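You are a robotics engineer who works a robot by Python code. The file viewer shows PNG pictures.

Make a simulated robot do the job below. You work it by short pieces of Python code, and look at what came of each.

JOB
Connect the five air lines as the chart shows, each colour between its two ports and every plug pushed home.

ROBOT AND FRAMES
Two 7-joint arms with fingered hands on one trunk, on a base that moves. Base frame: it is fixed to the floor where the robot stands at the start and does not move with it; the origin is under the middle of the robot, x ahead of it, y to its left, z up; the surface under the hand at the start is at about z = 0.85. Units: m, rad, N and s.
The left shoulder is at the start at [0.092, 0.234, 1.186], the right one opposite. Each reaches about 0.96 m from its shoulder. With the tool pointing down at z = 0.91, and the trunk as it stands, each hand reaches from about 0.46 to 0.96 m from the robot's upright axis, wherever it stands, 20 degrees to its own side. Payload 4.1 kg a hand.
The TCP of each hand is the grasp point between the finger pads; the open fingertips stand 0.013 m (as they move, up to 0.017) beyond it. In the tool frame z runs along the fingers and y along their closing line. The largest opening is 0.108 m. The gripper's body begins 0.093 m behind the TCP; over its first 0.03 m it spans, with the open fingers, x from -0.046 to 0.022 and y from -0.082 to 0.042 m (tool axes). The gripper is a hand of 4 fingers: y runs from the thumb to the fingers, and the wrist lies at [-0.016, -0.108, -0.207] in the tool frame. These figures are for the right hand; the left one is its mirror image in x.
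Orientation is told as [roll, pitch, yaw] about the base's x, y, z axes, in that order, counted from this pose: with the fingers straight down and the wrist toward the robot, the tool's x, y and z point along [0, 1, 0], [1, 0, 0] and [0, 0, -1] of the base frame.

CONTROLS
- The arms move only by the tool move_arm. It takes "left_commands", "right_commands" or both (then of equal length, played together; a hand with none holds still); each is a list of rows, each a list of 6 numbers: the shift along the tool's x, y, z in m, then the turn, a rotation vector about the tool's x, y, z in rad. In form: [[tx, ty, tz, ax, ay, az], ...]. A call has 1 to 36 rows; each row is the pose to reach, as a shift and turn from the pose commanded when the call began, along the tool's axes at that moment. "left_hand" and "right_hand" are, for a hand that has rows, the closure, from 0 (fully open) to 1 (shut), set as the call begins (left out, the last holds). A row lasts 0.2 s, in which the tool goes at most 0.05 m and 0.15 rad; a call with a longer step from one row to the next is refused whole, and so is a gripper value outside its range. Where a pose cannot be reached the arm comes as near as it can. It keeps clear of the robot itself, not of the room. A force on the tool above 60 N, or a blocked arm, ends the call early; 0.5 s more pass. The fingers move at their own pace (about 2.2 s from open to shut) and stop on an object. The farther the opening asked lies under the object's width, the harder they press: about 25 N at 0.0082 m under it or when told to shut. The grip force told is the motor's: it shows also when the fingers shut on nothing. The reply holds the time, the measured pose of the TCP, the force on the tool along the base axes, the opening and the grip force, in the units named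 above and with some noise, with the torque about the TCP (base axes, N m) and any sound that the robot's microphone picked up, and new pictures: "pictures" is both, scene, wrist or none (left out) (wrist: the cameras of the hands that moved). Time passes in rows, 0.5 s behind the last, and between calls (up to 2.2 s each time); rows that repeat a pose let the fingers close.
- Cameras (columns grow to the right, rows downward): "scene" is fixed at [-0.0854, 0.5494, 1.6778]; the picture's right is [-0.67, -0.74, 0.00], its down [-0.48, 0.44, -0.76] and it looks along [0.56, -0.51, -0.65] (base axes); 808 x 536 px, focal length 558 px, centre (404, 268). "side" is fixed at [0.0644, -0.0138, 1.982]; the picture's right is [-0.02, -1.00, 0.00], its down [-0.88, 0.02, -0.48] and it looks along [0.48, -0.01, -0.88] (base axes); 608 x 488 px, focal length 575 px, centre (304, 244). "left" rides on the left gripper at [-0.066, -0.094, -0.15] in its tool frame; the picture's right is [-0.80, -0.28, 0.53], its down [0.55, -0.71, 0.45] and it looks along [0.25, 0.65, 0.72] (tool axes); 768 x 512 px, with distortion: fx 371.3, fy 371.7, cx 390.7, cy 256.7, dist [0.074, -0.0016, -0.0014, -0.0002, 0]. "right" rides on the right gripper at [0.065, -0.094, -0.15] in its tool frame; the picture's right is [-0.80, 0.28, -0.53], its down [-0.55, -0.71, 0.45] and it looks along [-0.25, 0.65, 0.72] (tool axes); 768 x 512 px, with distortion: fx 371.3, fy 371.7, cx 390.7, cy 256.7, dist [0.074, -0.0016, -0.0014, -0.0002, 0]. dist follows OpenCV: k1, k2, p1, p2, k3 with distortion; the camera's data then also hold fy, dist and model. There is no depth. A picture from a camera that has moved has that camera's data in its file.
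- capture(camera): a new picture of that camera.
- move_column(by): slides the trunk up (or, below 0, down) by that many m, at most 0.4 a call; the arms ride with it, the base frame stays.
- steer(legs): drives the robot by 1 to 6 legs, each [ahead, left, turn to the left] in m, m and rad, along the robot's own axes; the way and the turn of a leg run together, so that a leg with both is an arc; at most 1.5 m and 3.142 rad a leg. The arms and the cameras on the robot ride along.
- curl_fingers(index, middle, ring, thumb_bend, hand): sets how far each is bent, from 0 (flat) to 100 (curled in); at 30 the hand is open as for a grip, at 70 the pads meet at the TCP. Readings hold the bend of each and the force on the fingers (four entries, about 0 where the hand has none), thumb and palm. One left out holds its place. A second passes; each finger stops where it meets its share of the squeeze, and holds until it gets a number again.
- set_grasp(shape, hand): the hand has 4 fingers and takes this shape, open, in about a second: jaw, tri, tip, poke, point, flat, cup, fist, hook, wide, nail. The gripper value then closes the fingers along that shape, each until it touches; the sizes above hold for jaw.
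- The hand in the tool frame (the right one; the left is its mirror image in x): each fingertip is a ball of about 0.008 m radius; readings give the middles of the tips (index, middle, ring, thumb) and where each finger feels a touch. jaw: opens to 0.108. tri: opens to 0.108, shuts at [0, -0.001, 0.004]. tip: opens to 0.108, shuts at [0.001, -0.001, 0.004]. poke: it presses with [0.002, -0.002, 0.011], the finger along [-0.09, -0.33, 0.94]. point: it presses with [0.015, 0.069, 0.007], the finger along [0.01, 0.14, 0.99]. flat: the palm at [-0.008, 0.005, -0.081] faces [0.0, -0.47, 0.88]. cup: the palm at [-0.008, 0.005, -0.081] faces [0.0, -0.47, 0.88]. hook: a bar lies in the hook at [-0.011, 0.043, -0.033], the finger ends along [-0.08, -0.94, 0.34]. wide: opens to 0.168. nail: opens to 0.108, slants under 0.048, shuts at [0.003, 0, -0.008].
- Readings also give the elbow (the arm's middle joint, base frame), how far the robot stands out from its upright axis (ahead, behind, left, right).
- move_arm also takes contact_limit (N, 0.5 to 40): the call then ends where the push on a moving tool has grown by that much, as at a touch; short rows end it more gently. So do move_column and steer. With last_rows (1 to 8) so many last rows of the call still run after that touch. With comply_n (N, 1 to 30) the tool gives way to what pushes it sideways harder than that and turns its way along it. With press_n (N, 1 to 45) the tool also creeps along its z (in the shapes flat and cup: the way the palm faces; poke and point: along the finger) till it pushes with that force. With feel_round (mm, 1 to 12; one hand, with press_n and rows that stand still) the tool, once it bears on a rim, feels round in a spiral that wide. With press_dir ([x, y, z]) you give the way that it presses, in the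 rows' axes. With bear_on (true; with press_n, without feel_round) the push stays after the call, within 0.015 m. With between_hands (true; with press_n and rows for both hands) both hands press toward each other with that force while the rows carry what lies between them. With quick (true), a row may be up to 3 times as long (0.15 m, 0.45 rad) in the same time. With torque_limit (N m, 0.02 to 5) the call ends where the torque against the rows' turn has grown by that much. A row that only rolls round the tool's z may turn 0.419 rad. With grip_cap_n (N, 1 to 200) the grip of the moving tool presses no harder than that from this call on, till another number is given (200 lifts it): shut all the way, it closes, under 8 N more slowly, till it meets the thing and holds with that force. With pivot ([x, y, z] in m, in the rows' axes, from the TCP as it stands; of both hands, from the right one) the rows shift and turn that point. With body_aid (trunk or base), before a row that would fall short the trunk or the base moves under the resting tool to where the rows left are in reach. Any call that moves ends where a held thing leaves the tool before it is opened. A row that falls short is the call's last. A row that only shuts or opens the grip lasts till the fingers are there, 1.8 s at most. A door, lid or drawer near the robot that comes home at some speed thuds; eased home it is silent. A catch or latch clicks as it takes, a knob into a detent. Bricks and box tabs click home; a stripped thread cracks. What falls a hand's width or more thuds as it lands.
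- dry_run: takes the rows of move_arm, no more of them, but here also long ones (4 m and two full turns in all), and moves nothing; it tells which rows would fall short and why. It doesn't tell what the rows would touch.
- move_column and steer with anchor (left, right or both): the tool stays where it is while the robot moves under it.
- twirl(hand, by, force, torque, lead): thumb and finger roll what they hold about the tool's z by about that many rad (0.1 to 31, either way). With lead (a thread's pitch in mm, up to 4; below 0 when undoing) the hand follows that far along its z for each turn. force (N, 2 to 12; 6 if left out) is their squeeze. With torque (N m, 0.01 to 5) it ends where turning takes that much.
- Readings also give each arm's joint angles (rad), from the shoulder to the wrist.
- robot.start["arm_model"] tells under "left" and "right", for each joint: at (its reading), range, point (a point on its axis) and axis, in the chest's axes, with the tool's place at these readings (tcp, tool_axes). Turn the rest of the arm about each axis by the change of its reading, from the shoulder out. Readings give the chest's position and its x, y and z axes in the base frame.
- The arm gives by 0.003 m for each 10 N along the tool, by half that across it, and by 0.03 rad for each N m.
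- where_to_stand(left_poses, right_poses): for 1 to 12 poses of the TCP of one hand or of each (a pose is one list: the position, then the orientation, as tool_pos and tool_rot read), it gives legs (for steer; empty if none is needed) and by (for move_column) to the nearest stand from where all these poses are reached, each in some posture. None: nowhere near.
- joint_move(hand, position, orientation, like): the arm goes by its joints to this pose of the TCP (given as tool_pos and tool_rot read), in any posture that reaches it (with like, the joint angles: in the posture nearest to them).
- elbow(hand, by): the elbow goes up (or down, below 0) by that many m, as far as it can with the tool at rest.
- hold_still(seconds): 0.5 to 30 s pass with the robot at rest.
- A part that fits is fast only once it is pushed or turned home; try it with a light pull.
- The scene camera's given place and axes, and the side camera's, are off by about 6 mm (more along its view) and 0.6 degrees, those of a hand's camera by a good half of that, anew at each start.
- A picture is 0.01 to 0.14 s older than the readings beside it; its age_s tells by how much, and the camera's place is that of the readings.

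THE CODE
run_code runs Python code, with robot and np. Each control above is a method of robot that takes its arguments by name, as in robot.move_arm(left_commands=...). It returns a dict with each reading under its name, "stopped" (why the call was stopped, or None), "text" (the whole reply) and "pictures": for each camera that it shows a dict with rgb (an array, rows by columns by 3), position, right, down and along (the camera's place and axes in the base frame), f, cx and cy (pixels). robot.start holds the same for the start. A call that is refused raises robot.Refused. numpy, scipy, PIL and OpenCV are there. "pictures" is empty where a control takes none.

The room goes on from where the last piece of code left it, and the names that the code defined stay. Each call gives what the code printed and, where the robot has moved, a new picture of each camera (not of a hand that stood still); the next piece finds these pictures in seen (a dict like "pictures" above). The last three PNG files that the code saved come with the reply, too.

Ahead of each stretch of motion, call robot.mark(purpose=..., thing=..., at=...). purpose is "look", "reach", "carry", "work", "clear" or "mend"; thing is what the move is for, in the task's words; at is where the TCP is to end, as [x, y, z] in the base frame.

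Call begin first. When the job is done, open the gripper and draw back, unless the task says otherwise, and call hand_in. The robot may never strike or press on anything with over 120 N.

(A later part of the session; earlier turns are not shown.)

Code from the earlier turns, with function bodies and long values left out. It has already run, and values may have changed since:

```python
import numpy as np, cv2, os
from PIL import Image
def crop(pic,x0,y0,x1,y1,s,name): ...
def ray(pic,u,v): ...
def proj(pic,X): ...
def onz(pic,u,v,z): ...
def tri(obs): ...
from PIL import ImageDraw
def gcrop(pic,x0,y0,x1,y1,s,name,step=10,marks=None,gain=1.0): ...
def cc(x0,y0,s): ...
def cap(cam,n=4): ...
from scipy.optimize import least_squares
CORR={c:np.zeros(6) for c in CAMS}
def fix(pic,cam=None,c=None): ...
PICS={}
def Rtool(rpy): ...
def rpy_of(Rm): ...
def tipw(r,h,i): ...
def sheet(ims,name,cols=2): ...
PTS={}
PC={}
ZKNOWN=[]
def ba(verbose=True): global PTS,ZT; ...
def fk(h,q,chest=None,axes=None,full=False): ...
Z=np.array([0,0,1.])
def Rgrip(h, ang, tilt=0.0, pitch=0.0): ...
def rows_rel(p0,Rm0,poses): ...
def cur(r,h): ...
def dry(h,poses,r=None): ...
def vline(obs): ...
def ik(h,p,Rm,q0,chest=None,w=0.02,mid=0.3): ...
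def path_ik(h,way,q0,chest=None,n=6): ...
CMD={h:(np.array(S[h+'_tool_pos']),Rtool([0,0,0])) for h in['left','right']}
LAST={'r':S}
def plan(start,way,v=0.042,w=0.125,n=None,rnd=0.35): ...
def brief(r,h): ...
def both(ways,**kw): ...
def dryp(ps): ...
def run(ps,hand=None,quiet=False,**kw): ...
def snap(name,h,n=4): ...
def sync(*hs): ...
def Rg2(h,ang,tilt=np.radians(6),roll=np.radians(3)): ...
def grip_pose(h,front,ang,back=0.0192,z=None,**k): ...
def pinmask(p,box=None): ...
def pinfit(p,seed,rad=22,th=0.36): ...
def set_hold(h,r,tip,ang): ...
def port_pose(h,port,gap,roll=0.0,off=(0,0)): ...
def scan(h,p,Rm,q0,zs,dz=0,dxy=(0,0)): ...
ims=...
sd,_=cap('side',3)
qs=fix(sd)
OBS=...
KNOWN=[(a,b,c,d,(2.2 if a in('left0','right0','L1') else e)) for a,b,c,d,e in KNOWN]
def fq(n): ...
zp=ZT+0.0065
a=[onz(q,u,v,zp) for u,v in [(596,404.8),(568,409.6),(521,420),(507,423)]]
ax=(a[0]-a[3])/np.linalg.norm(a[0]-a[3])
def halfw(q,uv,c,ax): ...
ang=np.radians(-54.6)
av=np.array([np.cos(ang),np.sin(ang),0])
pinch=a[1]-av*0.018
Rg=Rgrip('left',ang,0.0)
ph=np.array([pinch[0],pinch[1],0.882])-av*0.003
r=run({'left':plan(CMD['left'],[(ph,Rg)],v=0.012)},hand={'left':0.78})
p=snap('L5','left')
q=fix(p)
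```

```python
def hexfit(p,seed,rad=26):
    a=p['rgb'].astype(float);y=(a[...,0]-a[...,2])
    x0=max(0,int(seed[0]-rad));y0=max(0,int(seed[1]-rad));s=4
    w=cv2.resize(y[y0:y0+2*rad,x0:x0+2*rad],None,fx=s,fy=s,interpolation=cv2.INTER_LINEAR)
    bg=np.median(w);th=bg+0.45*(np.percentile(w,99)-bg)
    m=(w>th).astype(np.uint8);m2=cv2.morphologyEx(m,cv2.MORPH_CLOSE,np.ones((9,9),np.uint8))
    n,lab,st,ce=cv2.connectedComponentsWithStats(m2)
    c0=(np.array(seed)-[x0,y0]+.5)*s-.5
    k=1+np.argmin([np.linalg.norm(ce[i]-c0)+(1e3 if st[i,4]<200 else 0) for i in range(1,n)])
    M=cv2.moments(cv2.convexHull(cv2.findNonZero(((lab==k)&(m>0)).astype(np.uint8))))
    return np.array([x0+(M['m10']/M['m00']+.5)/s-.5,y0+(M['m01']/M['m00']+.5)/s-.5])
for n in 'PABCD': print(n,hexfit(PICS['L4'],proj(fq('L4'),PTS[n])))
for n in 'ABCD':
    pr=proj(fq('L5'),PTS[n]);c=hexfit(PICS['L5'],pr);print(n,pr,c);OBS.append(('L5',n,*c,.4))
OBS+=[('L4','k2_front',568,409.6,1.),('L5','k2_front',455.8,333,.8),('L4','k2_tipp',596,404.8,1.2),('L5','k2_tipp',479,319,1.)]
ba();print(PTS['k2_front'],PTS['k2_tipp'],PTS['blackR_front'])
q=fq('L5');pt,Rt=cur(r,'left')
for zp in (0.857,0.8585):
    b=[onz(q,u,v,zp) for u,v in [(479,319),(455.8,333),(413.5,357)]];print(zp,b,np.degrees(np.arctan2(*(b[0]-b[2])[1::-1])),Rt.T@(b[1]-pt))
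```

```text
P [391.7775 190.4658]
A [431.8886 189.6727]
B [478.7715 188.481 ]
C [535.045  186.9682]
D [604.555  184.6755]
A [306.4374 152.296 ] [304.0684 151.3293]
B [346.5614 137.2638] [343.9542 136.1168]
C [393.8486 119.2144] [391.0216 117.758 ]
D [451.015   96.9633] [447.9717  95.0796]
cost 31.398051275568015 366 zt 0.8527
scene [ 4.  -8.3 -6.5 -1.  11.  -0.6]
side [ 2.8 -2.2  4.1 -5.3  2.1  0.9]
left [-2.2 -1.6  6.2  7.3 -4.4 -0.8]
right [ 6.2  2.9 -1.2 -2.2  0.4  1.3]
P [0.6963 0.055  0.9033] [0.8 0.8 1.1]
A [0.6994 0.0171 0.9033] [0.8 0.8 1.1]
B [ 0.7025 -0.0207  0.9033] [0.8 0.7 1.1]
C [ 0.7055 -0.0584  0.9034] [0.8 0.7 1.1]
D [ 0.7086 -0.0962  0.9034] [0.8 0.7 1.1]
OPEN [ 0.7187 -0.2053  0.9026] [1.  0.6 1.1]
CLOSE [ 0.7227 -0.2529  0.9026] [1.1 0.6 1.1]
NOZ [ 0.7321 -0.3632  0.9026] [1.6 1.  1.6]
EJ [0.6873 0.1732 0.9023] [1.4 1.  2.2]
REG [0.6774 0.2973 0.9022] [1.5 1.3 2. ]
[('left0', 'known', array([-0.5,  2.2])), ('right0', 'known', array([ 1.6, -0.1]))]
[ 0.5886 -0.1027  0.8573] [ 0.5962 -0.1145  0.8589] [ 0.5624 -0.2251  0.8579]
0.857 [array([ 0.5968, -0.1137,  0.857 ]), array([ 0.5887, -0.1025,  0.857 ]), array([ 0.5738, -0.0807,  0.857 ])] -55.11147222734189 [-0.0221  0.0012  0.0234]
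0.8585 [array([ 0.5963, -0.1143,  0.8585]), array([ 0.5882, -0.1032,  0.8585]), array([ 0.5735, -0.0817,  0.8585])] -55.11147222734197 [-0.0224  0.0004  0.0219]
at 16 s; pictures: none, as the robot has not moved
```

```python
sync('left');p0,Rs=CMD['left']
ang=np.radians(-55);av=np.array([np.cos(ang),np.sin(ang),0]);Rg=Rgrip('left',ang,0.0)
pg=np.array([0.5884,-0.1028,0])-av*0.0195;pg[2]=0.8565
r=run({'left':plan(CMD['left'],[(pg,Rg)],v=0.008)},contact_limit=3)
r=run({'left':[CMD['left']]*4},press_n=3)
r=run({'left':[CMD['left']]*8},hand={'left':1.0},press_n=3,grip_cap_n=5)
p=snap('L6','left');q=fix(p)
gcrop(p,320,240,540,420,6,'a.png',20,gain=2.2,marks=[proj(q,tipw(r,'left',i)) for i in (0,3)])
print(r['text'])
```

```text
left t 18.0 pos [ 0.578  -0.0858  0.8574] rpy [ 0.3 -0.1 35. ] err mm [0.8 1.  0.9] rot err [ 0.3   0.07 -0.05] F [0.1, 0.1, 0.9] T [0.0, -0.01, 0.0] w 0.0244 g 0.0
   q [1.894, 0.204, -1.986, 1.812, 1.312, -1.332, 2.653] elbow [0.4563, 0.1361, 1.2788] ff [0.0, 0.1, 0.0, 0.1, 0.0, 0.1]
   tips [[-0.0017, 0.0194, -0.0068], [0.0092, -0.0043, -0.0507], [0.0269, -0.0085, -0.0598], [0.0002, -0.02, -0.0081]] stopped: None
    ["left joints allow a turn about the tool's z of: [5.411, -1.047]"]
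left t 19.2 pos [ 0.5788 -0.0856  0.8537] rpy [ 0.3 -0.1 35. ] err mm [0. 0. 0.] rot err [ 0.3   0.07 -0.05] F [-0.3, 0.4, -0.3] T [-0.01, 0.0, 0.02] w 0.0244 g 0.0
   q [1.885, 0.199, -1.991, 1.805, 1.307, -1.33, 2.655] elbow [0.4533, 0.1375, 1.278] ff [0.0, 0.0, 0.0, 0.0, 0.1, 0.1]
   tips [[-0.0017, 0.0194, -0.0068], [0.0092, -0.0043, -0.0507], [0.0269, -0.0085, -0.0598], [0.0002, -0.02, -0.0081]] stopped: None
    ["left joints allow a turn about the tool's z of: [5.411, -1.047]"]
left t 22.2 pos [ 0.5794 -0.0862  0.8532] rpy [ 0.3 -0.1 35. ] err mm [0. 0. 0.] rot err [ 0.3   0.07 -0.05] F [-0.5, 0.2, 3.1] T [-0.03, 0.02, 0.04] w 0.0108 g 5.2
   q [1.883, 0.199, -1.991, 1.803, 1.304, -1.328, 2.655] elbow [0.4551, 0.1348, 1.2782] ff [4.5, 0.0, 0.1, 0.1, 5.4, 0.0]
   tips [[-0.0028, 0.011, -0.0077], [0.009, -0.0025, -0.0621], [0.0269, -0.0063, -0.0689], [-0.0011, -0.0145, -0.0088]] stopped: None
    ["left joints allow a turn about the tool's z of: [5.411, -1.047]"]
t: 22.2
left_tool_pos: [0.5794, -0.0862, 0.8532]
left_tool_rot: [0.005, -0.002, 0.61]
left_wrist_force: [-0.5, 0.2, 3.1]
left_mean force: [-1.23, 0.52, 3.25]
left_wrist_torque: [-0.03, 0.02, 0.04]
left_width: 0.0108
left_grip_force: 5.2
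left_shape: nail
left_bend: [73.0, 100.0, 100.0, 30.0]
left_finger forces: [4.5, 0.0, 0.1, 0.1, 5.4, 0.0]
left_fingertips: [[-0.0028, 0.011, -0.0077], [0.009, -0.0025, -0.0621], [0.0269, -0.0063, -0.0689], [-0.0011, -0.0145, -0.0088]]
left_touch: [[-0.0028, 0.0057, -0.0081], -, -, [-0.0009, -0.0078, -0.0067]]
left_joint angles: [1.883, 0.199, -1.991, 1.803, 1.304, -1.328, 2.655]
left_elbow: [0.4551, 0.1348, 1.2782]
right_tool_pos: [0.6139, -0.2766, 1.1628]
right_tool_rot: [0.001, 0.002, -0.001]
right_wrist_force: [0.2, -0.2, 0.3]
right_mean force: [-0.06, 0.09, 0.0]
right_wrist_torque: [0.05, 0.01, 0.01]
right_width: 0.1077
right_grip_force: 0.0
right_shape: jaw
right_bend: [30.0, 30.0, 30.0, 30.0]
right_finger forces: [0.0, 0.0, 0.0, 0.1, 0.0, 0.1]
right_fingertips: [[0.009, 0.0607, 0.0032], [-0.0104, 0.0624, 0.0038], [-0.0277, 0.0619, 0.0004], [-0.0069, -0.0615, 0.0023]]
right_joint angles: [1.225, 1.199, -0.515, 1.758, -1.89, 1.686, -2.443]
right_elbow: [0.3351, -0.5285, 1.2099]
left joints allow a turn about the tool's z of: [5.411, -1.047]
trunk travel left (down, up): [-0.676, 0.264]
robot x, y, heading: [0.0031, -0.0008, 0.001]
stands out: [0.696, 0.289, 0.31, 0.614]
chest position: [0.0053, -0.0023, 1.1685]
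chest axes: [[1.0, 0.0, -0.0039], [0.0, 1.0, 0.0019], [0.0039, -0.0019, 1.0]]
at 22 s; pictures: scene, left, side, a.png
```

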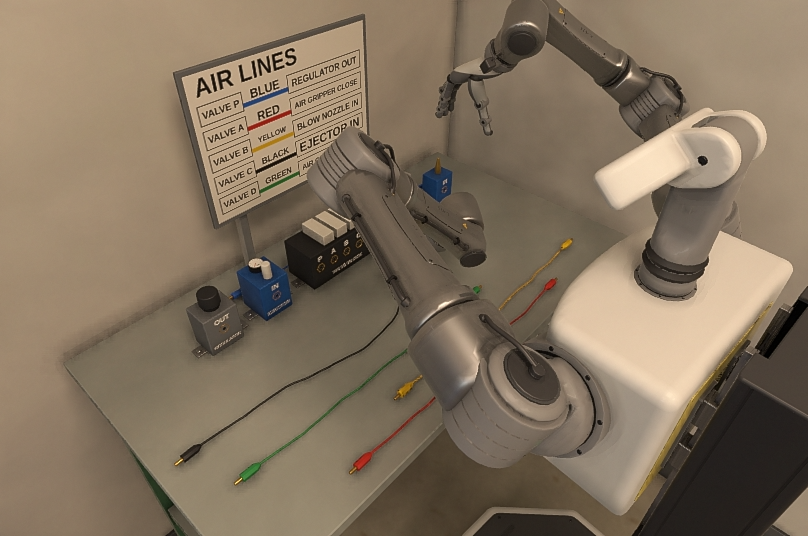

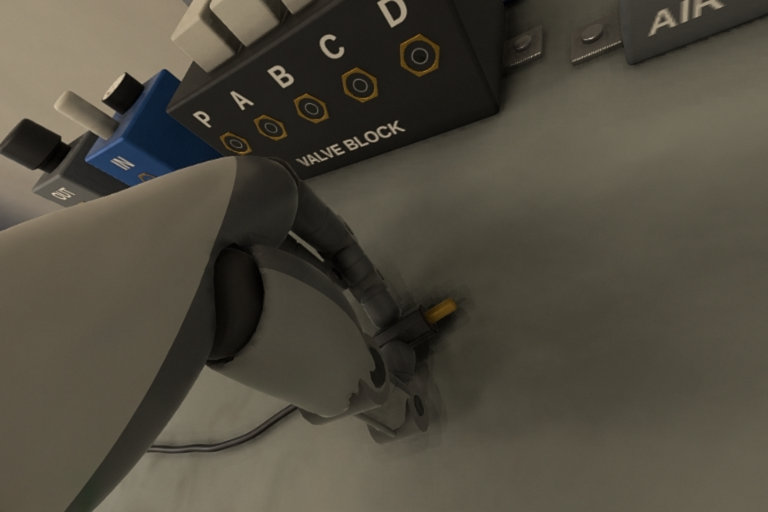

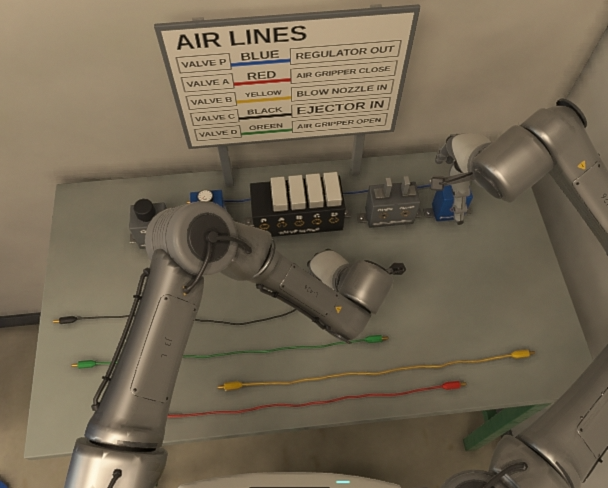

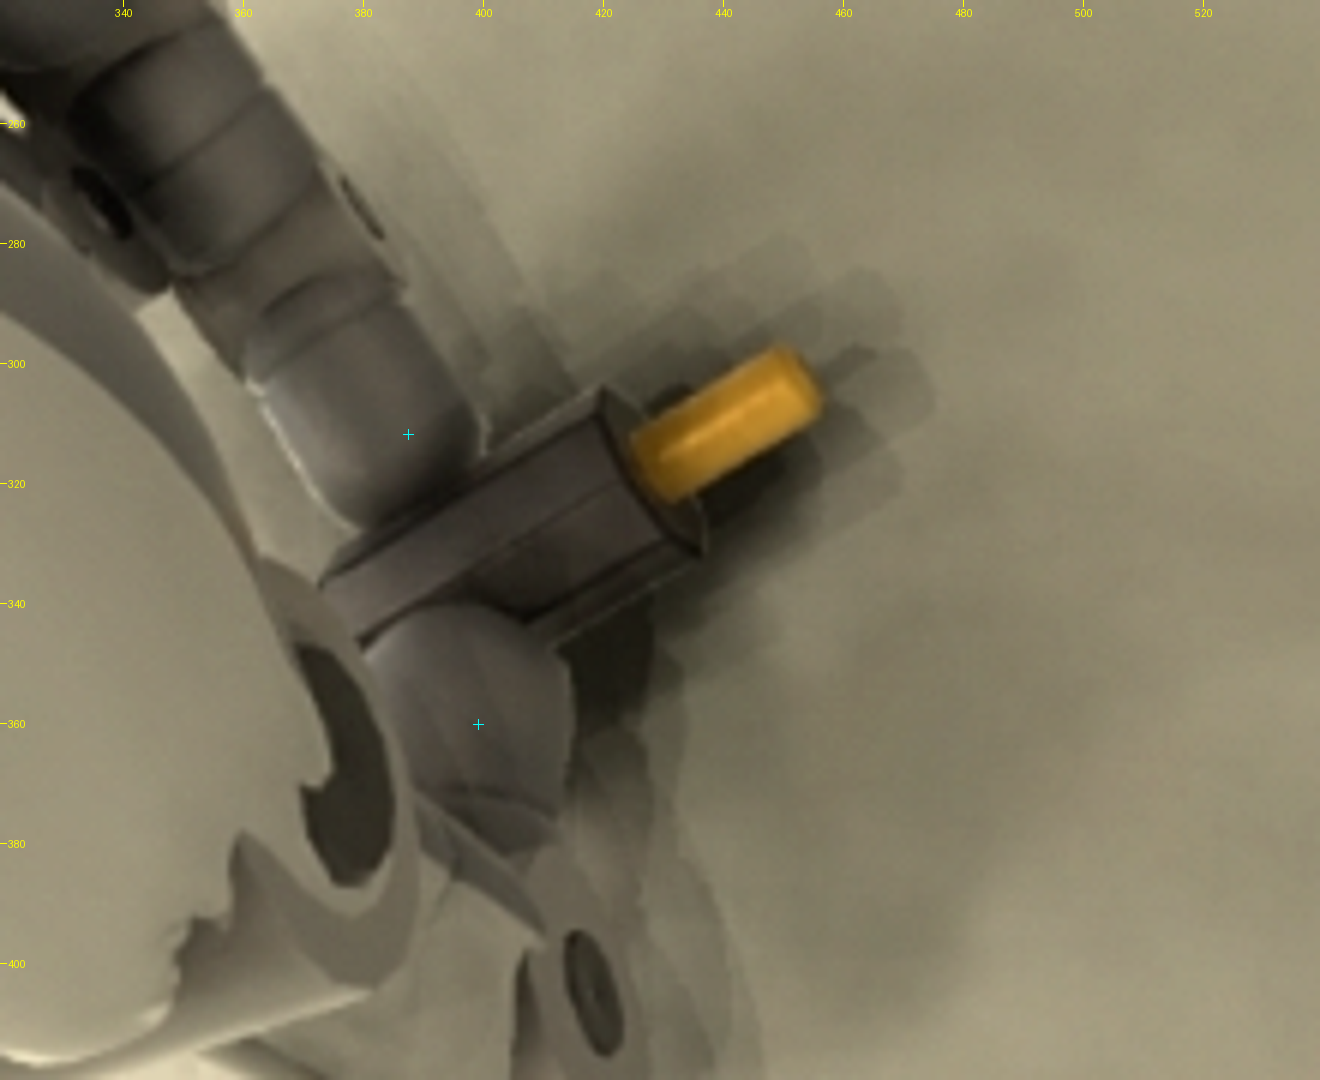

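```python
def touch(r,h): return r.get(h+'_touch')
print(pinfit(PICS['L6'],(441,311)))
robot.mark(purpose='carry',thing='black air line plug to VALVE C',at=[0.579,-0.086,0.897])
sync('left');p0,Rs=CMD['left']
r=run({'left':[(p0+Z*z,Rs) for z in (0.005,0.013,0.021,0.029,0.037,0.044)]})
print(touch(r,'left'))
p=snap('L7','left');q=fix(p)
print(pinfit(p,(441,311)))
gcrop(p,320,240,540,420,6,'a.png',20,gain=2.2,marks=[proj(q,tipw(r,'left',i)) for i in (0,3)])
```

```text
(array([440.6306, 310.693 ]), array([-0.8549,  0.5188]), np.float64(-16.370428681472994), np.float64(16.607242085152205), array([13.2617, 30.8982]))
left t 23.9 pos [ 0.5789 -0.0866  0.8964] rpy [ 0.3 -0.1 35. ] err mm [-0.5 -0.4 -0.8] rot err [0. 0. 0.] F [0.0, -0.3, -0.6] T [0.01, -0.01, -0.01] w 0.0074 g 5.5
   q [1.941, 0.25, -1.934, 1.845, 1.36, -1.363, 2.616] elbow [0.4507, 0.1432, 1.3049] ff [3.7, 0.1, 0.0, 0.1, 3.5, 0.0]
   tips [[-0.0033, 0.0112, -0.0073], [0.009, -0.0025, -0.0621], [0.0269, -0.0063, -0.0689], [-0.0018, -0.0127, -0.0085]] stopped: None
    ["left joints allow a turn about the tool's z of: [5.061, -1.047]"]
[[-0.0011, 0.0057, -0.0047], None, None, [0.0007, -0.0072, -0.0033]]
(array([444.6048, 315.1015]), array([-0.896 ,  0.4441]), np.float64(-16.004812132400772), np.float64(16.54070721488277), array([11.7994, 31.1948]))
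at 24 s; pictures: scene, left, side, a.png
```

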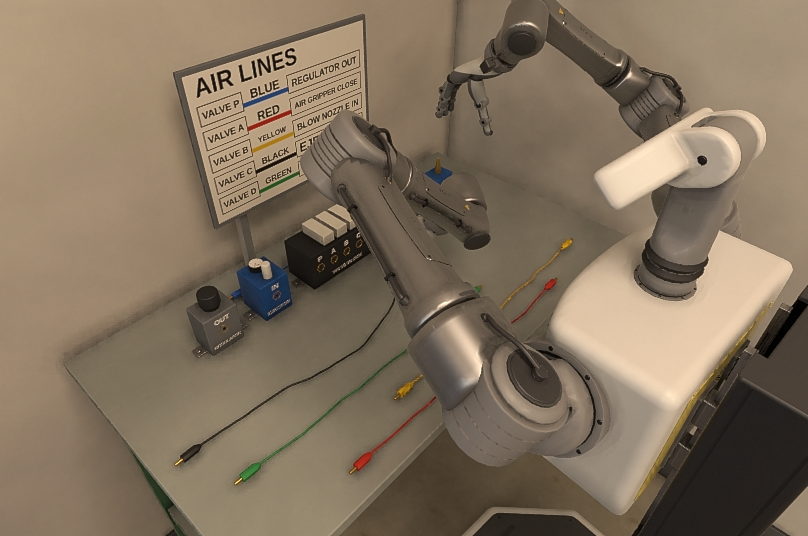

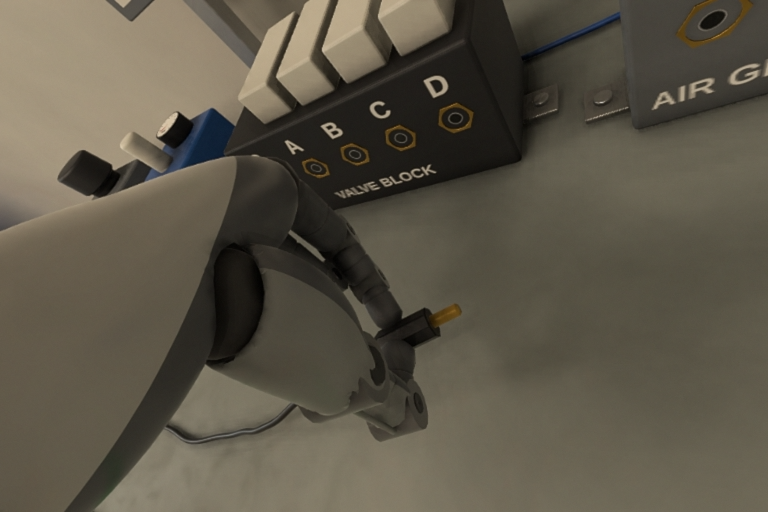

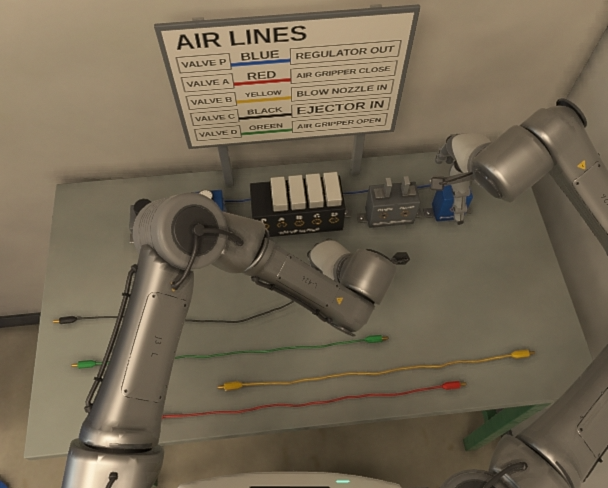

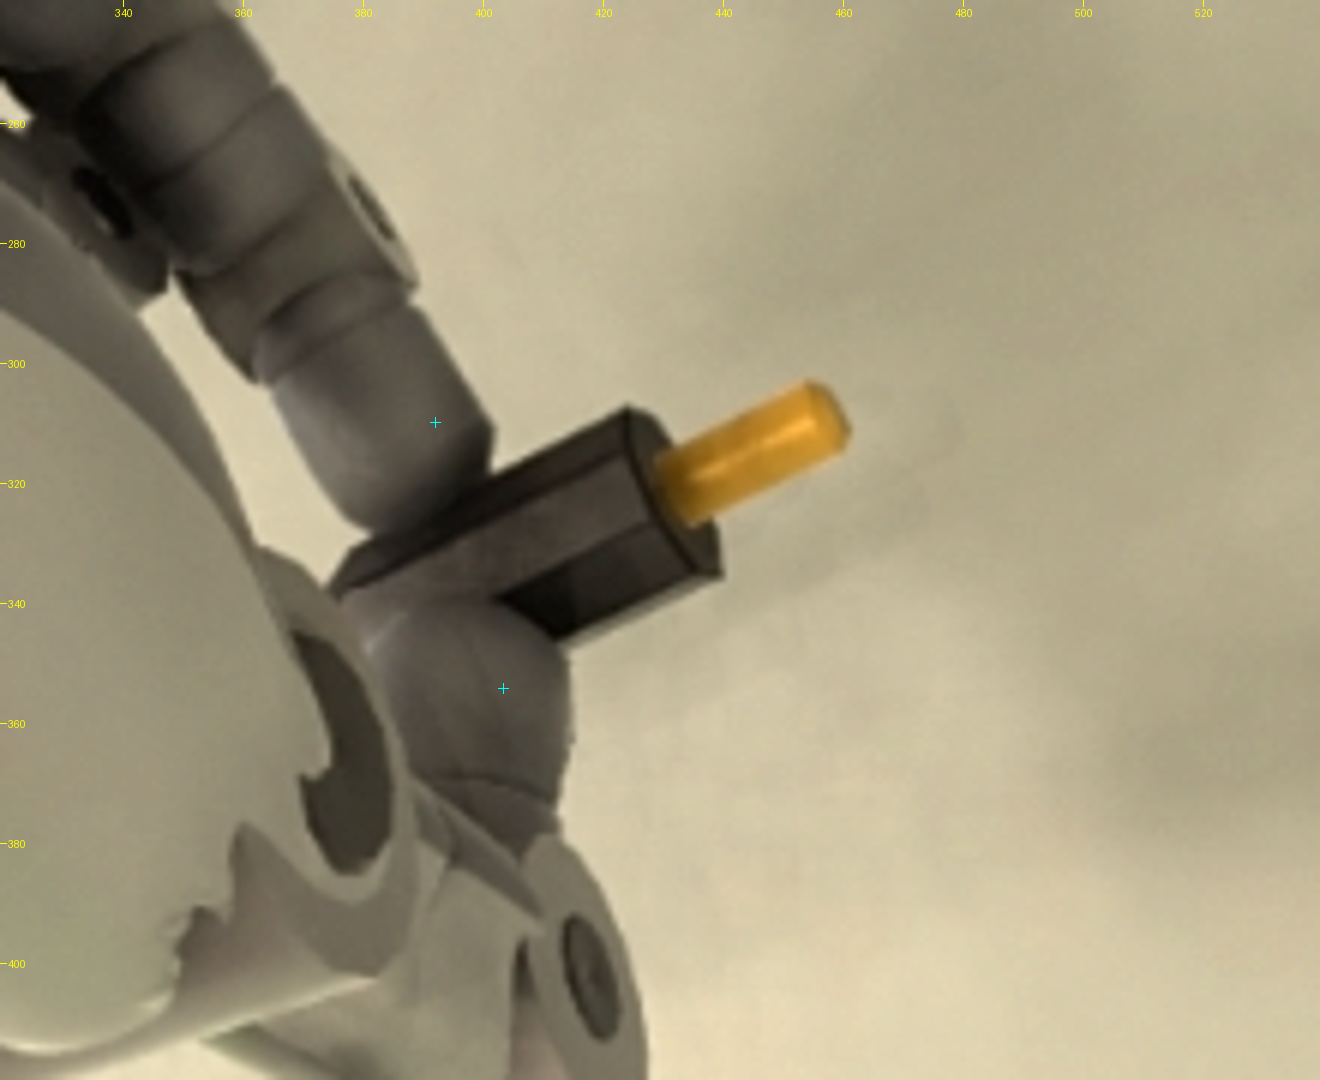

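```python
p2=snap('R1','right');p1=snap('L8','left')
print(pinfit(p1,(441,311)))
q2=fix(p2);pt,Rt=cur(r,'left')
c=proj(q2,pt+Rt@np.array([-0.02,0,0]));print(c)
Image.fromarray(p2['rgb']).save('a.png')
gcrop(p2,c[0]-60,c[1]-50,c[0]+60,c[1]+50,8,'b.png',10,gain=1.8)
gcrop(p1,365,290,475,360,14,'c.png',10,gain=2.6)
```

```text
(array([444.5582, 315.0853]), array([-0.8967,  0.4427]), np.float64(-16.154312494581507), np.float64(16.50379578020227), array([11.9287, 31.1829]))
[ 25.1017 350.1483]
at 24 s; pictures: a.png, b.png, c.png
```

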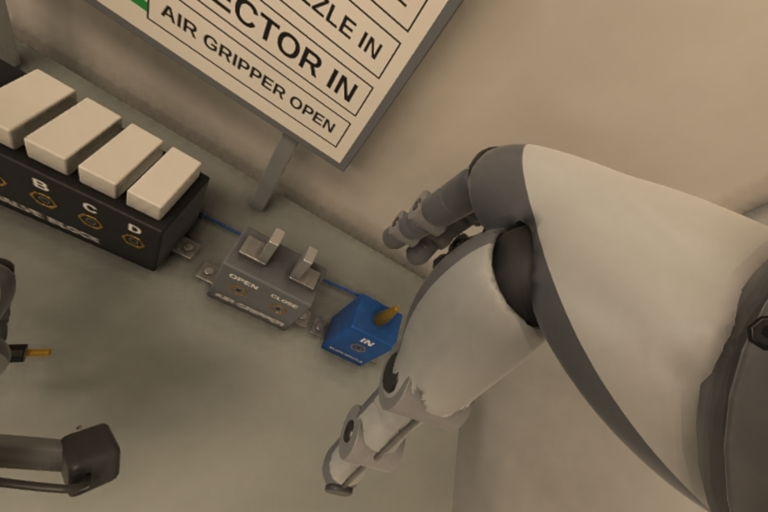

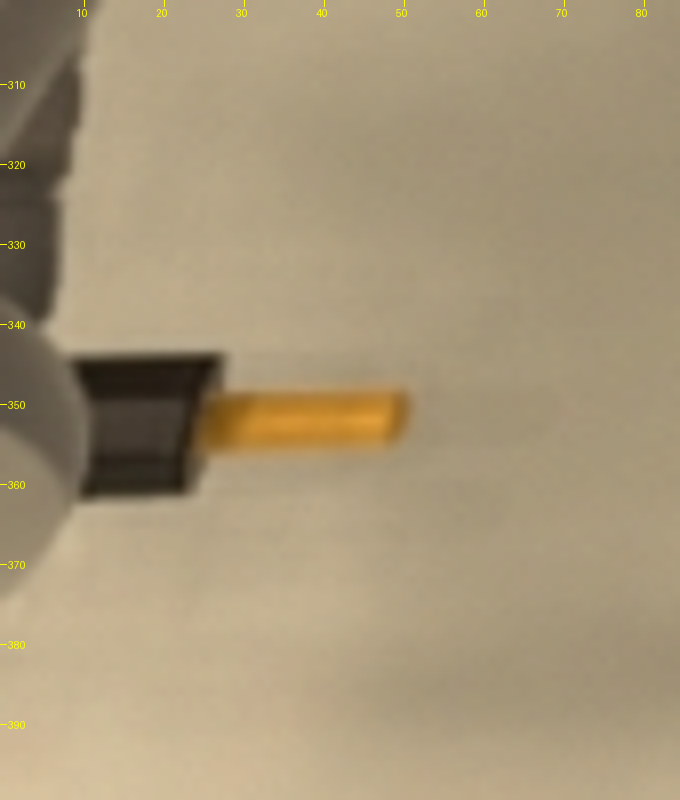

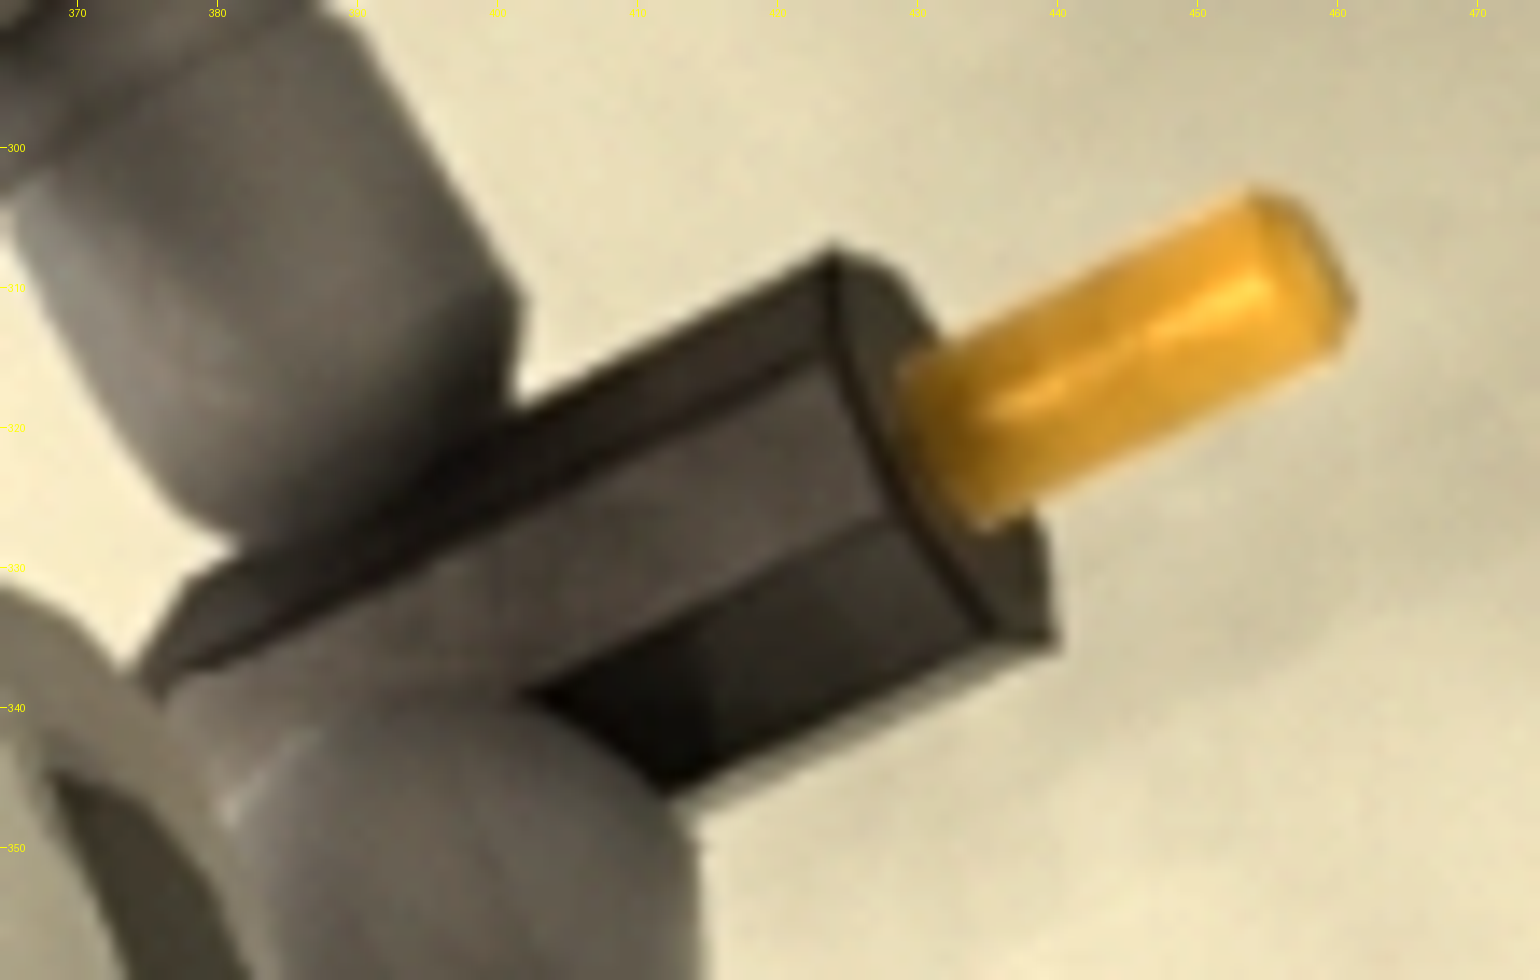

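```python
from scipy.ndimage import map_coordinates, gaussian_filter
DIM=dict(Rc=0.00703,rp=0.003,Lp=0.014)
def frame(x):
    # x: front centre(3), yaw, pitch(pin up +), roll ; base frame
    a=np.array([np.cos(x[3])*np.cos(x[4]),np.sin(x[3])*np.cos(x[4]),np.sin(x[4])]);n=np.array([-np.sin(x[3]),np.cos(x[3]),0]);u=np.cross(a,n)
    return x[:3],a,n*np.cos(x[5])+u*np.sin(x[5]),-n*np.sin(x[5])+u*np.cos(x[5])
def model(x,q,dim,sel=None,back=0.024):
    c,a,n,u=frame(x);o=q['position'];Rc,rp,Lp=dim['Rc'],dim['rp'],dim['Lp']
    th=np.pi/8+np.arange(9)*np.pi/4;vs=[c+Rc*(n*np.cos(t)+u*np.sin(t)) for t in th]
    pts=[];tan=[];kind=[];vis=[]
    fv=[((n*np.cos(t)+u*np.sin(t))@((o-c)/np.linalg.norm(o-c))-Rc*.92/np.linalg.norm(o-c)) for t in th[:8]+np.pi/8]
    front=a@(o-c)/np.linalg.norm(o-c)
    w=(o-c)-a*(a@(o-c));w/=np.linalg.norm(w);s_=np.cross(a,w)
    for k in range(8):
        f1,f2=fv[k],fv[k-1]
        sil=(f1>0)!=(f2>0)
        ok=(sil and (max(f1,f2)>0.3 or max(f1,f2)<0.08)) or min(f1,f2)>0.45 or (sil and max(f1,f2)>0.0)
        for s in np.arange(0.001,back,0.001):
            pts.append(vs[k]-a*s);tan.append(a);kind.append(0 if sil else 1);vis.append(ok)
        for t in (0.2,0.4,0.6,0.8):
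            X=vs[k]*(1-t)+vs[k+1]*t;pts.append(X);tan.append(vs[k+1]-vs[k]);kind.append(2 if f1>0 else 3)
            vis.append((f1>0.3) or (f1<=0 and front>0.1 and abs((X-c)@s_)>rp+0.0008))
    for sg in(1,-1):
        for s in np.arange(0.003,Lp-0.0014,0.0008): pts.append(c+a*s+sg*rp*s_);tan.append(a);kind.append(4);vis.append(True)
    for t in np.linspace(-0.7,0.7,7):
        r_=rp-0.0007;e=-w*np.sign(front)*np.cos(t)+s_*np.sin(t)
        pts.append(c+a*Lp+r_*e);tan.append(np.cross(a,e));kind.append(5);vis.append(True)
    return np.array(pts),np.array(tan),np.array(kind),np.array(vis)
def fitplug(name,x0,occl=None,prior=None,dim=None,freedim=False,back=0.024,out=None,q=None,it=6,gain=2.2):
    p=PICS[name];q=q or fix(p);dim=dict(dim or DIM);x=np.array(x0,float)
    img=[gaussian_filter(np.sqrt(p['rgb'][...,k].astype(float)+4),0.5) for k in range(3)]
    for i in range(it):
        P3,T3,K,vis=model(x,q,dim,back=back);uv=proj(q,P3);t2=proj(q,P3+T3/np.linalg.norm(T3,axis=1)[:,None]*1e-4)-uv;t2/=np.linalg.norm(t2,axis=1)[:,None];nn=np.stack([-t2[:,1],t2[:,0]],1)
        if occl is not None: vis=vis&~occl(uv,P3)
        rg=[3.5,2.5,2,1.5,1.2,1.2,1.2,1.2][i];ss=np.arange(-rg-.25,rg+.26,0.125)
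        g=0
        for ch in img:
            pr=np.mean([map_coordinates(ch,[(uv[:,1,None]+nn[:,1,None]*ss+t2[:,1,None]*d),(uv[:,0,None]+nn[:,0,None]*ss+t2[:,0,None]*d)],order=3,mode='nearest') for d in(-.7,0,.7)],0)
            g=g+np.gradient(pr,0.125,axis=1)**2
        g=np.sqrt(g);k=np.argmax(g,1);off=ss[k];st=g.max(1);good=vis&(k>0)&(k<len(ss)-1)&(st>0.35)
        tgt=uv+nn*off[:,None];sg=np.array([0.3,0.6,0.6,0.35,0.3,0.3])[K]*np.maximum(1,1.0/np.maximum(st,.1))
        def res(y):
            d=dict(dim)
            if freedim: d.update(Rc=y[6],rp=y[7],Lp=y[8])
            e=((proj(q,model(y[:6],q,d,back=back)[0])-tgt)*nn).sum(1)/sg
            return np.r_[e[good]*0.5,prior(y) if prior else [],(y[:3]-x0[:3])/0.01,(y[3:6]-x0[3:6])/0.3]
        y0=np.r_[x,dim['Rc'],dim['rp'],dim['Lp']] if freedim else x
        s=least_squares(res,y0,loss='soft_l1',x_scale=[1e-3]*3+[.03]*3+([1e-3]*3 if freedim else []));x=s.x[:6]
        if freedim: dim.update(Rc=s.x[6],rp=s.x[7],Lp=s.x[8])
    sd=np.sqrt(np.diag(np.linalg.inv(s.jac.T@s.jac)))
    print(name,'front',x[:3].round(4),'yaw/pitch/roll',np.degrees(x[3:]).round(1),'sd',(sd[:3]*1e3).round(1),np.degrees(sd[3:6]).round(1),'n',good.sum(),'rms',np.sqrt(np.mean(off[good]**2)).round(2),dim if freedim else '')
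    uv=proj(q,model(x,q,dim,back=back)[0]);c=proj(q,x[:3]);x0_,y0_=int(max(0,c[0]-55)),int(max(0,c[1]-38))
    im=gcrop(p,x0_,y0_,x0_+110,y0_+76,7,None,10,gain=gain);d=ImageDraw.Draw(im)
    for (a_,b_),gd,v_ in zip(uv,good,vis):
        if v_: X=(a_-x0_+.5)*7;Y=(b_-y0_+.5)*7;d.ellipse([X-1,Y-1,X+1,Y+1],fill=(0,255,255) if gd else (255,0,0))
    if out: im.save(out)
    return x,im,dim
def occl_hand(h,r,q,extra=0):
    tp=[tipw(r,h,i) for i in(0,3)];c=[proj(q,t) for t in tp]
    def f(uv,P3):
        m=np.linalg.norm(uv-c[1],axis=1)<25+extra
        m|=np.linalg.norm(uv-c[0],axis=1)<21+extra
        m|=(uv[:,0]<378) if h=='left' else (uv[:,0]>395)
        return m
    return f
zax=0.8585
def ontable(y): return [(y[2]-zax)/0.0001,y[4]/0.003,y[5]/0.02]
ims=[];dims=[]
for n,x0,oc in [('L2',[0.561,-0.2245,zax,np.radians(-84.5),0,0],None),('L4',[0.5883,-0.1034,zax,np.radians(-54.6),0,0],None),('L5',[0.5882,-0.1032,zax,np.radians(-55),0,0],lambda uv,P:np.linalg.norm(uv-[400,369],axis=1)<20),('L6',[0.589,-0.1025,zax,np.radians(-55),0,0],occl_hand('left',PICS['L6']['r'],fix(PICS['L6'])))]:
    x0=np.array(x0);q=fix(PICS[n]);c,d,l0,l1,_=pinfit(PICS[n],proj(q,x0[:3]+frame(x0)[1]*0.007))
    x0[:3]=onz(q,*c,zax)-frame(x0)[1]*0.007
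    x,im,dm=fitplug(n,x0,occl=oc,prior=ontable,freedim=True);ims.append(im);dims.append(dm)
sheet(ims,'a.png')
```

```text
Traceback (most recent call last):
  File "code28", line 73, in <module>
    x,im,dm=fitplug(n,x0,occl=oc,prior=ontable,freedim=True);ims.append(im);dims.append(dm)
            ~~~~~~~^^^^^^^^^^^^^^^^^^^^^^^^^^^^^^^^^^^^^^^^^
  File "code28", line 49, in fitplug
    s=least_squares(res,y0,loss='soft_l1',x_scale=[1e-3]*3+[.03]*3+([1e-3]*3 if freedim else []));x=s.x[:6]
  File "code28", line 46, in res
    e=((proj(q,model(y[:6],q,d,back=back)[0])-tgt)*nn).sum(1)/sg
        ~~~~~~~~~~~~~~~~~~~~~~~~~~~~~~~~~~~~~^~~~
ValueError: operands could not be broadcast together with shapes (249,2) (247,2)
at 24 s; pictures: none, as the robot has not moved
```

```python
def model(x,q,dim,sel=None,back=0.024):
    c,a,n,u=frame(x);o=q['position'];Rc,rp,Lp=dim['Rc'],dim['rp'],dim['Lp']
    th=np.pi/8+np.arange(9)*np.pi/4;vs=[c+Rc*(n*np.cos(t)+u*np.sin(t)) for t in th]
    pts=[];tan=[];kind=[];vis=[]
    D=np.linalg.norm(o-c)
    fv=[((n*np.cos(t)+u*np.sin(t))@((o-c)/D)-Rc*.92/D) for t in th[:8]+np.pi/8]
    front=a@(o-c)/D
    w=(o-c)-a*(a@(o-c));w/=np.linalg.norm(w);s_=np.cross(a,w)
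    for k in range(8):
        f1,f2=fv[k],fv[k-1]
        sil=(f1>0)!=(f2>0)
        ok=sil or min(f1,f2)>0.45
        for s in np.arange(0.001,back,0.001):
            pts.append(vs[k]-a*s);tan.append(a);kind.append(0 if sil else 1);vis.append(ok)
        for t in (0.2,0.4,0.6,0.8):
            X=vs[k]*(1-t)+vs[k+1]*t;pts.append(X);tan.append(vs[k+1]-vs[k]);kind.append(2 if f1>0 else 3)
            vis.append((f1>0.3) or (f1<=0 and front>0.1 and abs((X-c)@s_)>rp+0.0008))
    for sg in(1,-1):
        for s in np.linspace(0.003,Lp-0.0016,12): pts.append(c+a*s+sg*rp*s_);tan.append(a);kind.append(4);vis.append(True)
    for t in np.linspace(-0.7,0.7,7):
        r_=rp-0.0007;e=-w*np.sign(front)*np.cos(t)+s_*np.sin(t)
        pts.append(c+a*Lp+r_*e);tan.append(np.cross(a,e));kind.append(5);vis.append(True)
    return np.array(pts),np.array(tan),np.array(kind),np.array(vis)
ims=[];dims=[];FIT={}
for n,x0,oc in [('L2',[0.561,-0.2245,zax,np.radians(-84.5),0,0],None),('L4',[0.5883,-0.1034,zax,np.radians(-54.6),0,0],None),('L5',[0.5882,-0.1032,zax,np.radians(-55),0,0],lambda uv,P:np.linalg.norm(uv-[400,369],axis=1)<20),('L6',[0.589,-0.1025,zax,np.radians(-55),0,0],occl_hand('left',PICS['L6']['r'],fix(PICS['L6'])))]:
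    x0=np.array(x0);q=fix(PICS[n]);c,d,l0,l1,_=pinfit(PICS[n],proj(q,x0[:3]+frame(x0)[1]*0.007))
    x0[:3]=onz(q,*c,zax)-frame(x0)[1]*0.007
    x,im,dm=fitplug(n,x0,occl=oc,prior=ontable,freedim=True);ims.append(im);dims.append(dm);FIT[n]=x
sheet(ims,'a.png')
```

```text
L2 front [ 0.5618 -0.2248  0.8585] yaw/pitch/roll [-84.6   0.   -1.5] sd [0.1 0.2 0.1] [0.2 0.2 0.8] n 140 rms 0.39 {'Rc': np.float64(0.006737286312929638), 'rp': np.float64(0.003018822765794913), 'Lp': np.float64(0.013652000639489677)}
L4 front [ 0.5882 -0.1041  0.8585] yaw/pitch/roll [-55.4  -0.    2.7] sd [0.1 0.2 0.1] [0.2 0.2 0.9] n 134 rms 0.41 {'Rc': np.float64(0.006873537033724114), 'rp': np.float64(0.0029947584272072224), 'Lp': np.float64(0.013122076057523505)}
L5 front [ 0.5889 -0.1026  0.8585] yaw/pitch/roll [-54.9   0.   -0.3] sd [0.1 0.1 0.1] [0.2 0.2 0.8] n 119 rms 0.37 {'Rc': np.float64(0.00722025921635384), 'rp': np.float64(0.002879532500768603), 'Lp': np.float64(0.014021866548835993)}
L6 front [ 0.5889 -0.1039  0.8585] yaw/pitch/roll [-53.4   0.   -0.7] sd [0.1 0.1 0.1] [0.5 0.2 1.1] n 85 rms 0.53 {'Rc': np.float64(0.006790805445234848), 'rp': np.float64(0.003051642132044108), 'Lp': np.float64(0.01330291083262045)}
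at 24 s; pictures: a.png
```

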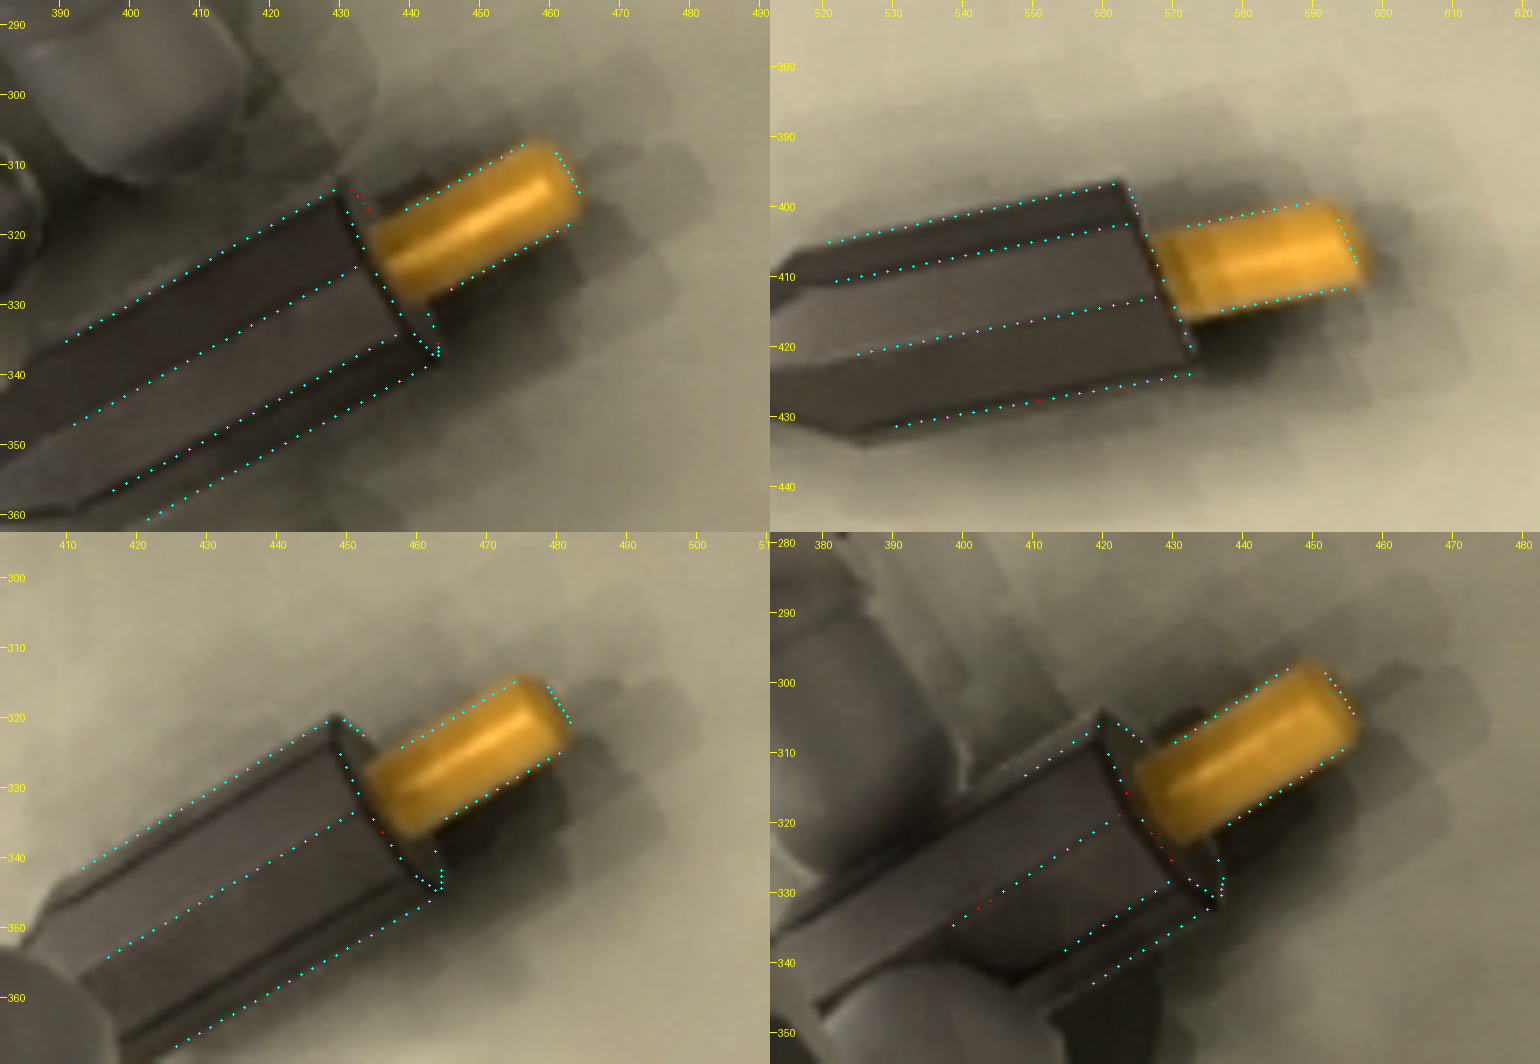

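```python
DIM=dict(Rc=0.00695,rp=0.003,Lp=0.0136)
def intool(x,r,h):
    pt,Rt=cur(r,h);c,a,n,u=frame(x);ct=Rt.T@(c-pt);at=Rt.T@a
    sx=-1 if h=='left' else 1
    s=(ct[0]-sx*0.002)/at[0]
    return ct,at,ct-at*s,s
print('L6',intool(FIT['L6'],PICS['L6']['r'],'left'))
def held_prior(r,h,y0,z0,sy=0.0006,sz=0.002):
    def f(y):
        ct,at,pn,s=intool(y,r,h);return [(pn[1]-y0)/sy,(pn[2]-z0)/sz]
    return f
x0=FIT['L6'].copy();x0[:3]+=cur(r,'left')[0]-cur(PICS['L6']['r'],'left')[0]+[0,0,-0.003]
q=fix(PICS['L8']);c,d,l0,l1,_=pinfit(PICS['L8'],(441,311));x0[3]-=0.06;x0[:3]=onz(q,*c,x0[2])-frame(x0)[1]*0.007
ims=[]
for n in('L7','L8'):
    x,im,_=fitplug(n,x0,occl=occl_hand('left',r,q),prior=held_prior(r,'left',-0.0008,-0.002),gain=2.6);ims.append(im)
    print(intool(x,r,'left'))
sheet(ims,'a.png')
q2=fix(PICS['R1']);cc_,a_,_,_=frame(x)
print(proj(q2,np.array([cc_,cc_+a_*0.014])))
print(tri([(q2,50,351.3),(q,*proj(q,cc_+a_*0.014))]),tri([(q2,25,352.5),(q,*proj(q,cc_))]))
```

```text
L6 (array([-0.02  , -0.0024, -0.0054]), array([-0.9996,  0.0292, -0.0051]), array([-0.002 , -0.0029, -0.0053]), np.float64(0.01795939768937005))
L7 front [ 0.5874 -0.1027  0.8983] yaw/pitch/roll [-61.2  -1.2  19.2] sd [0.3 0.5 0.9] [1.  1.6 1.4] n 83 rms 0.54 
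(array([-0.0181, -0.0022, -0.002 ]), array([-0.9941, -0.107 ,  0.0158]), array([-0.002 , -0.0005, -0.0023]), np.float64(0.016145260412202562))
L8 front [ 0.5872 -0.1029  0.8988] yaw/pitch/roll [-61.8  -0.1  19.2] sd [0.3 0.5 0.9] [0.9 1.4 1.4] n 85 rms 0.57 
(array([-0.0181, -0.0025, -0.0025]), array([-0.993 , -0.1178, -0.0038]), array([-0.002 , -0.0006, -0.0024]), np.float64(0.016247767341012263))
[[ 20.593  352.7275]
 [ 45.9318 352.4597]]
(array([ 0.5946, -0.1162,  0.8994]), [0.0012, 0.0012]) (array([ 0.587 , -0.1055,  0.9025]), [0.001, 0.001])
at 24 s; pictures: a.png
```

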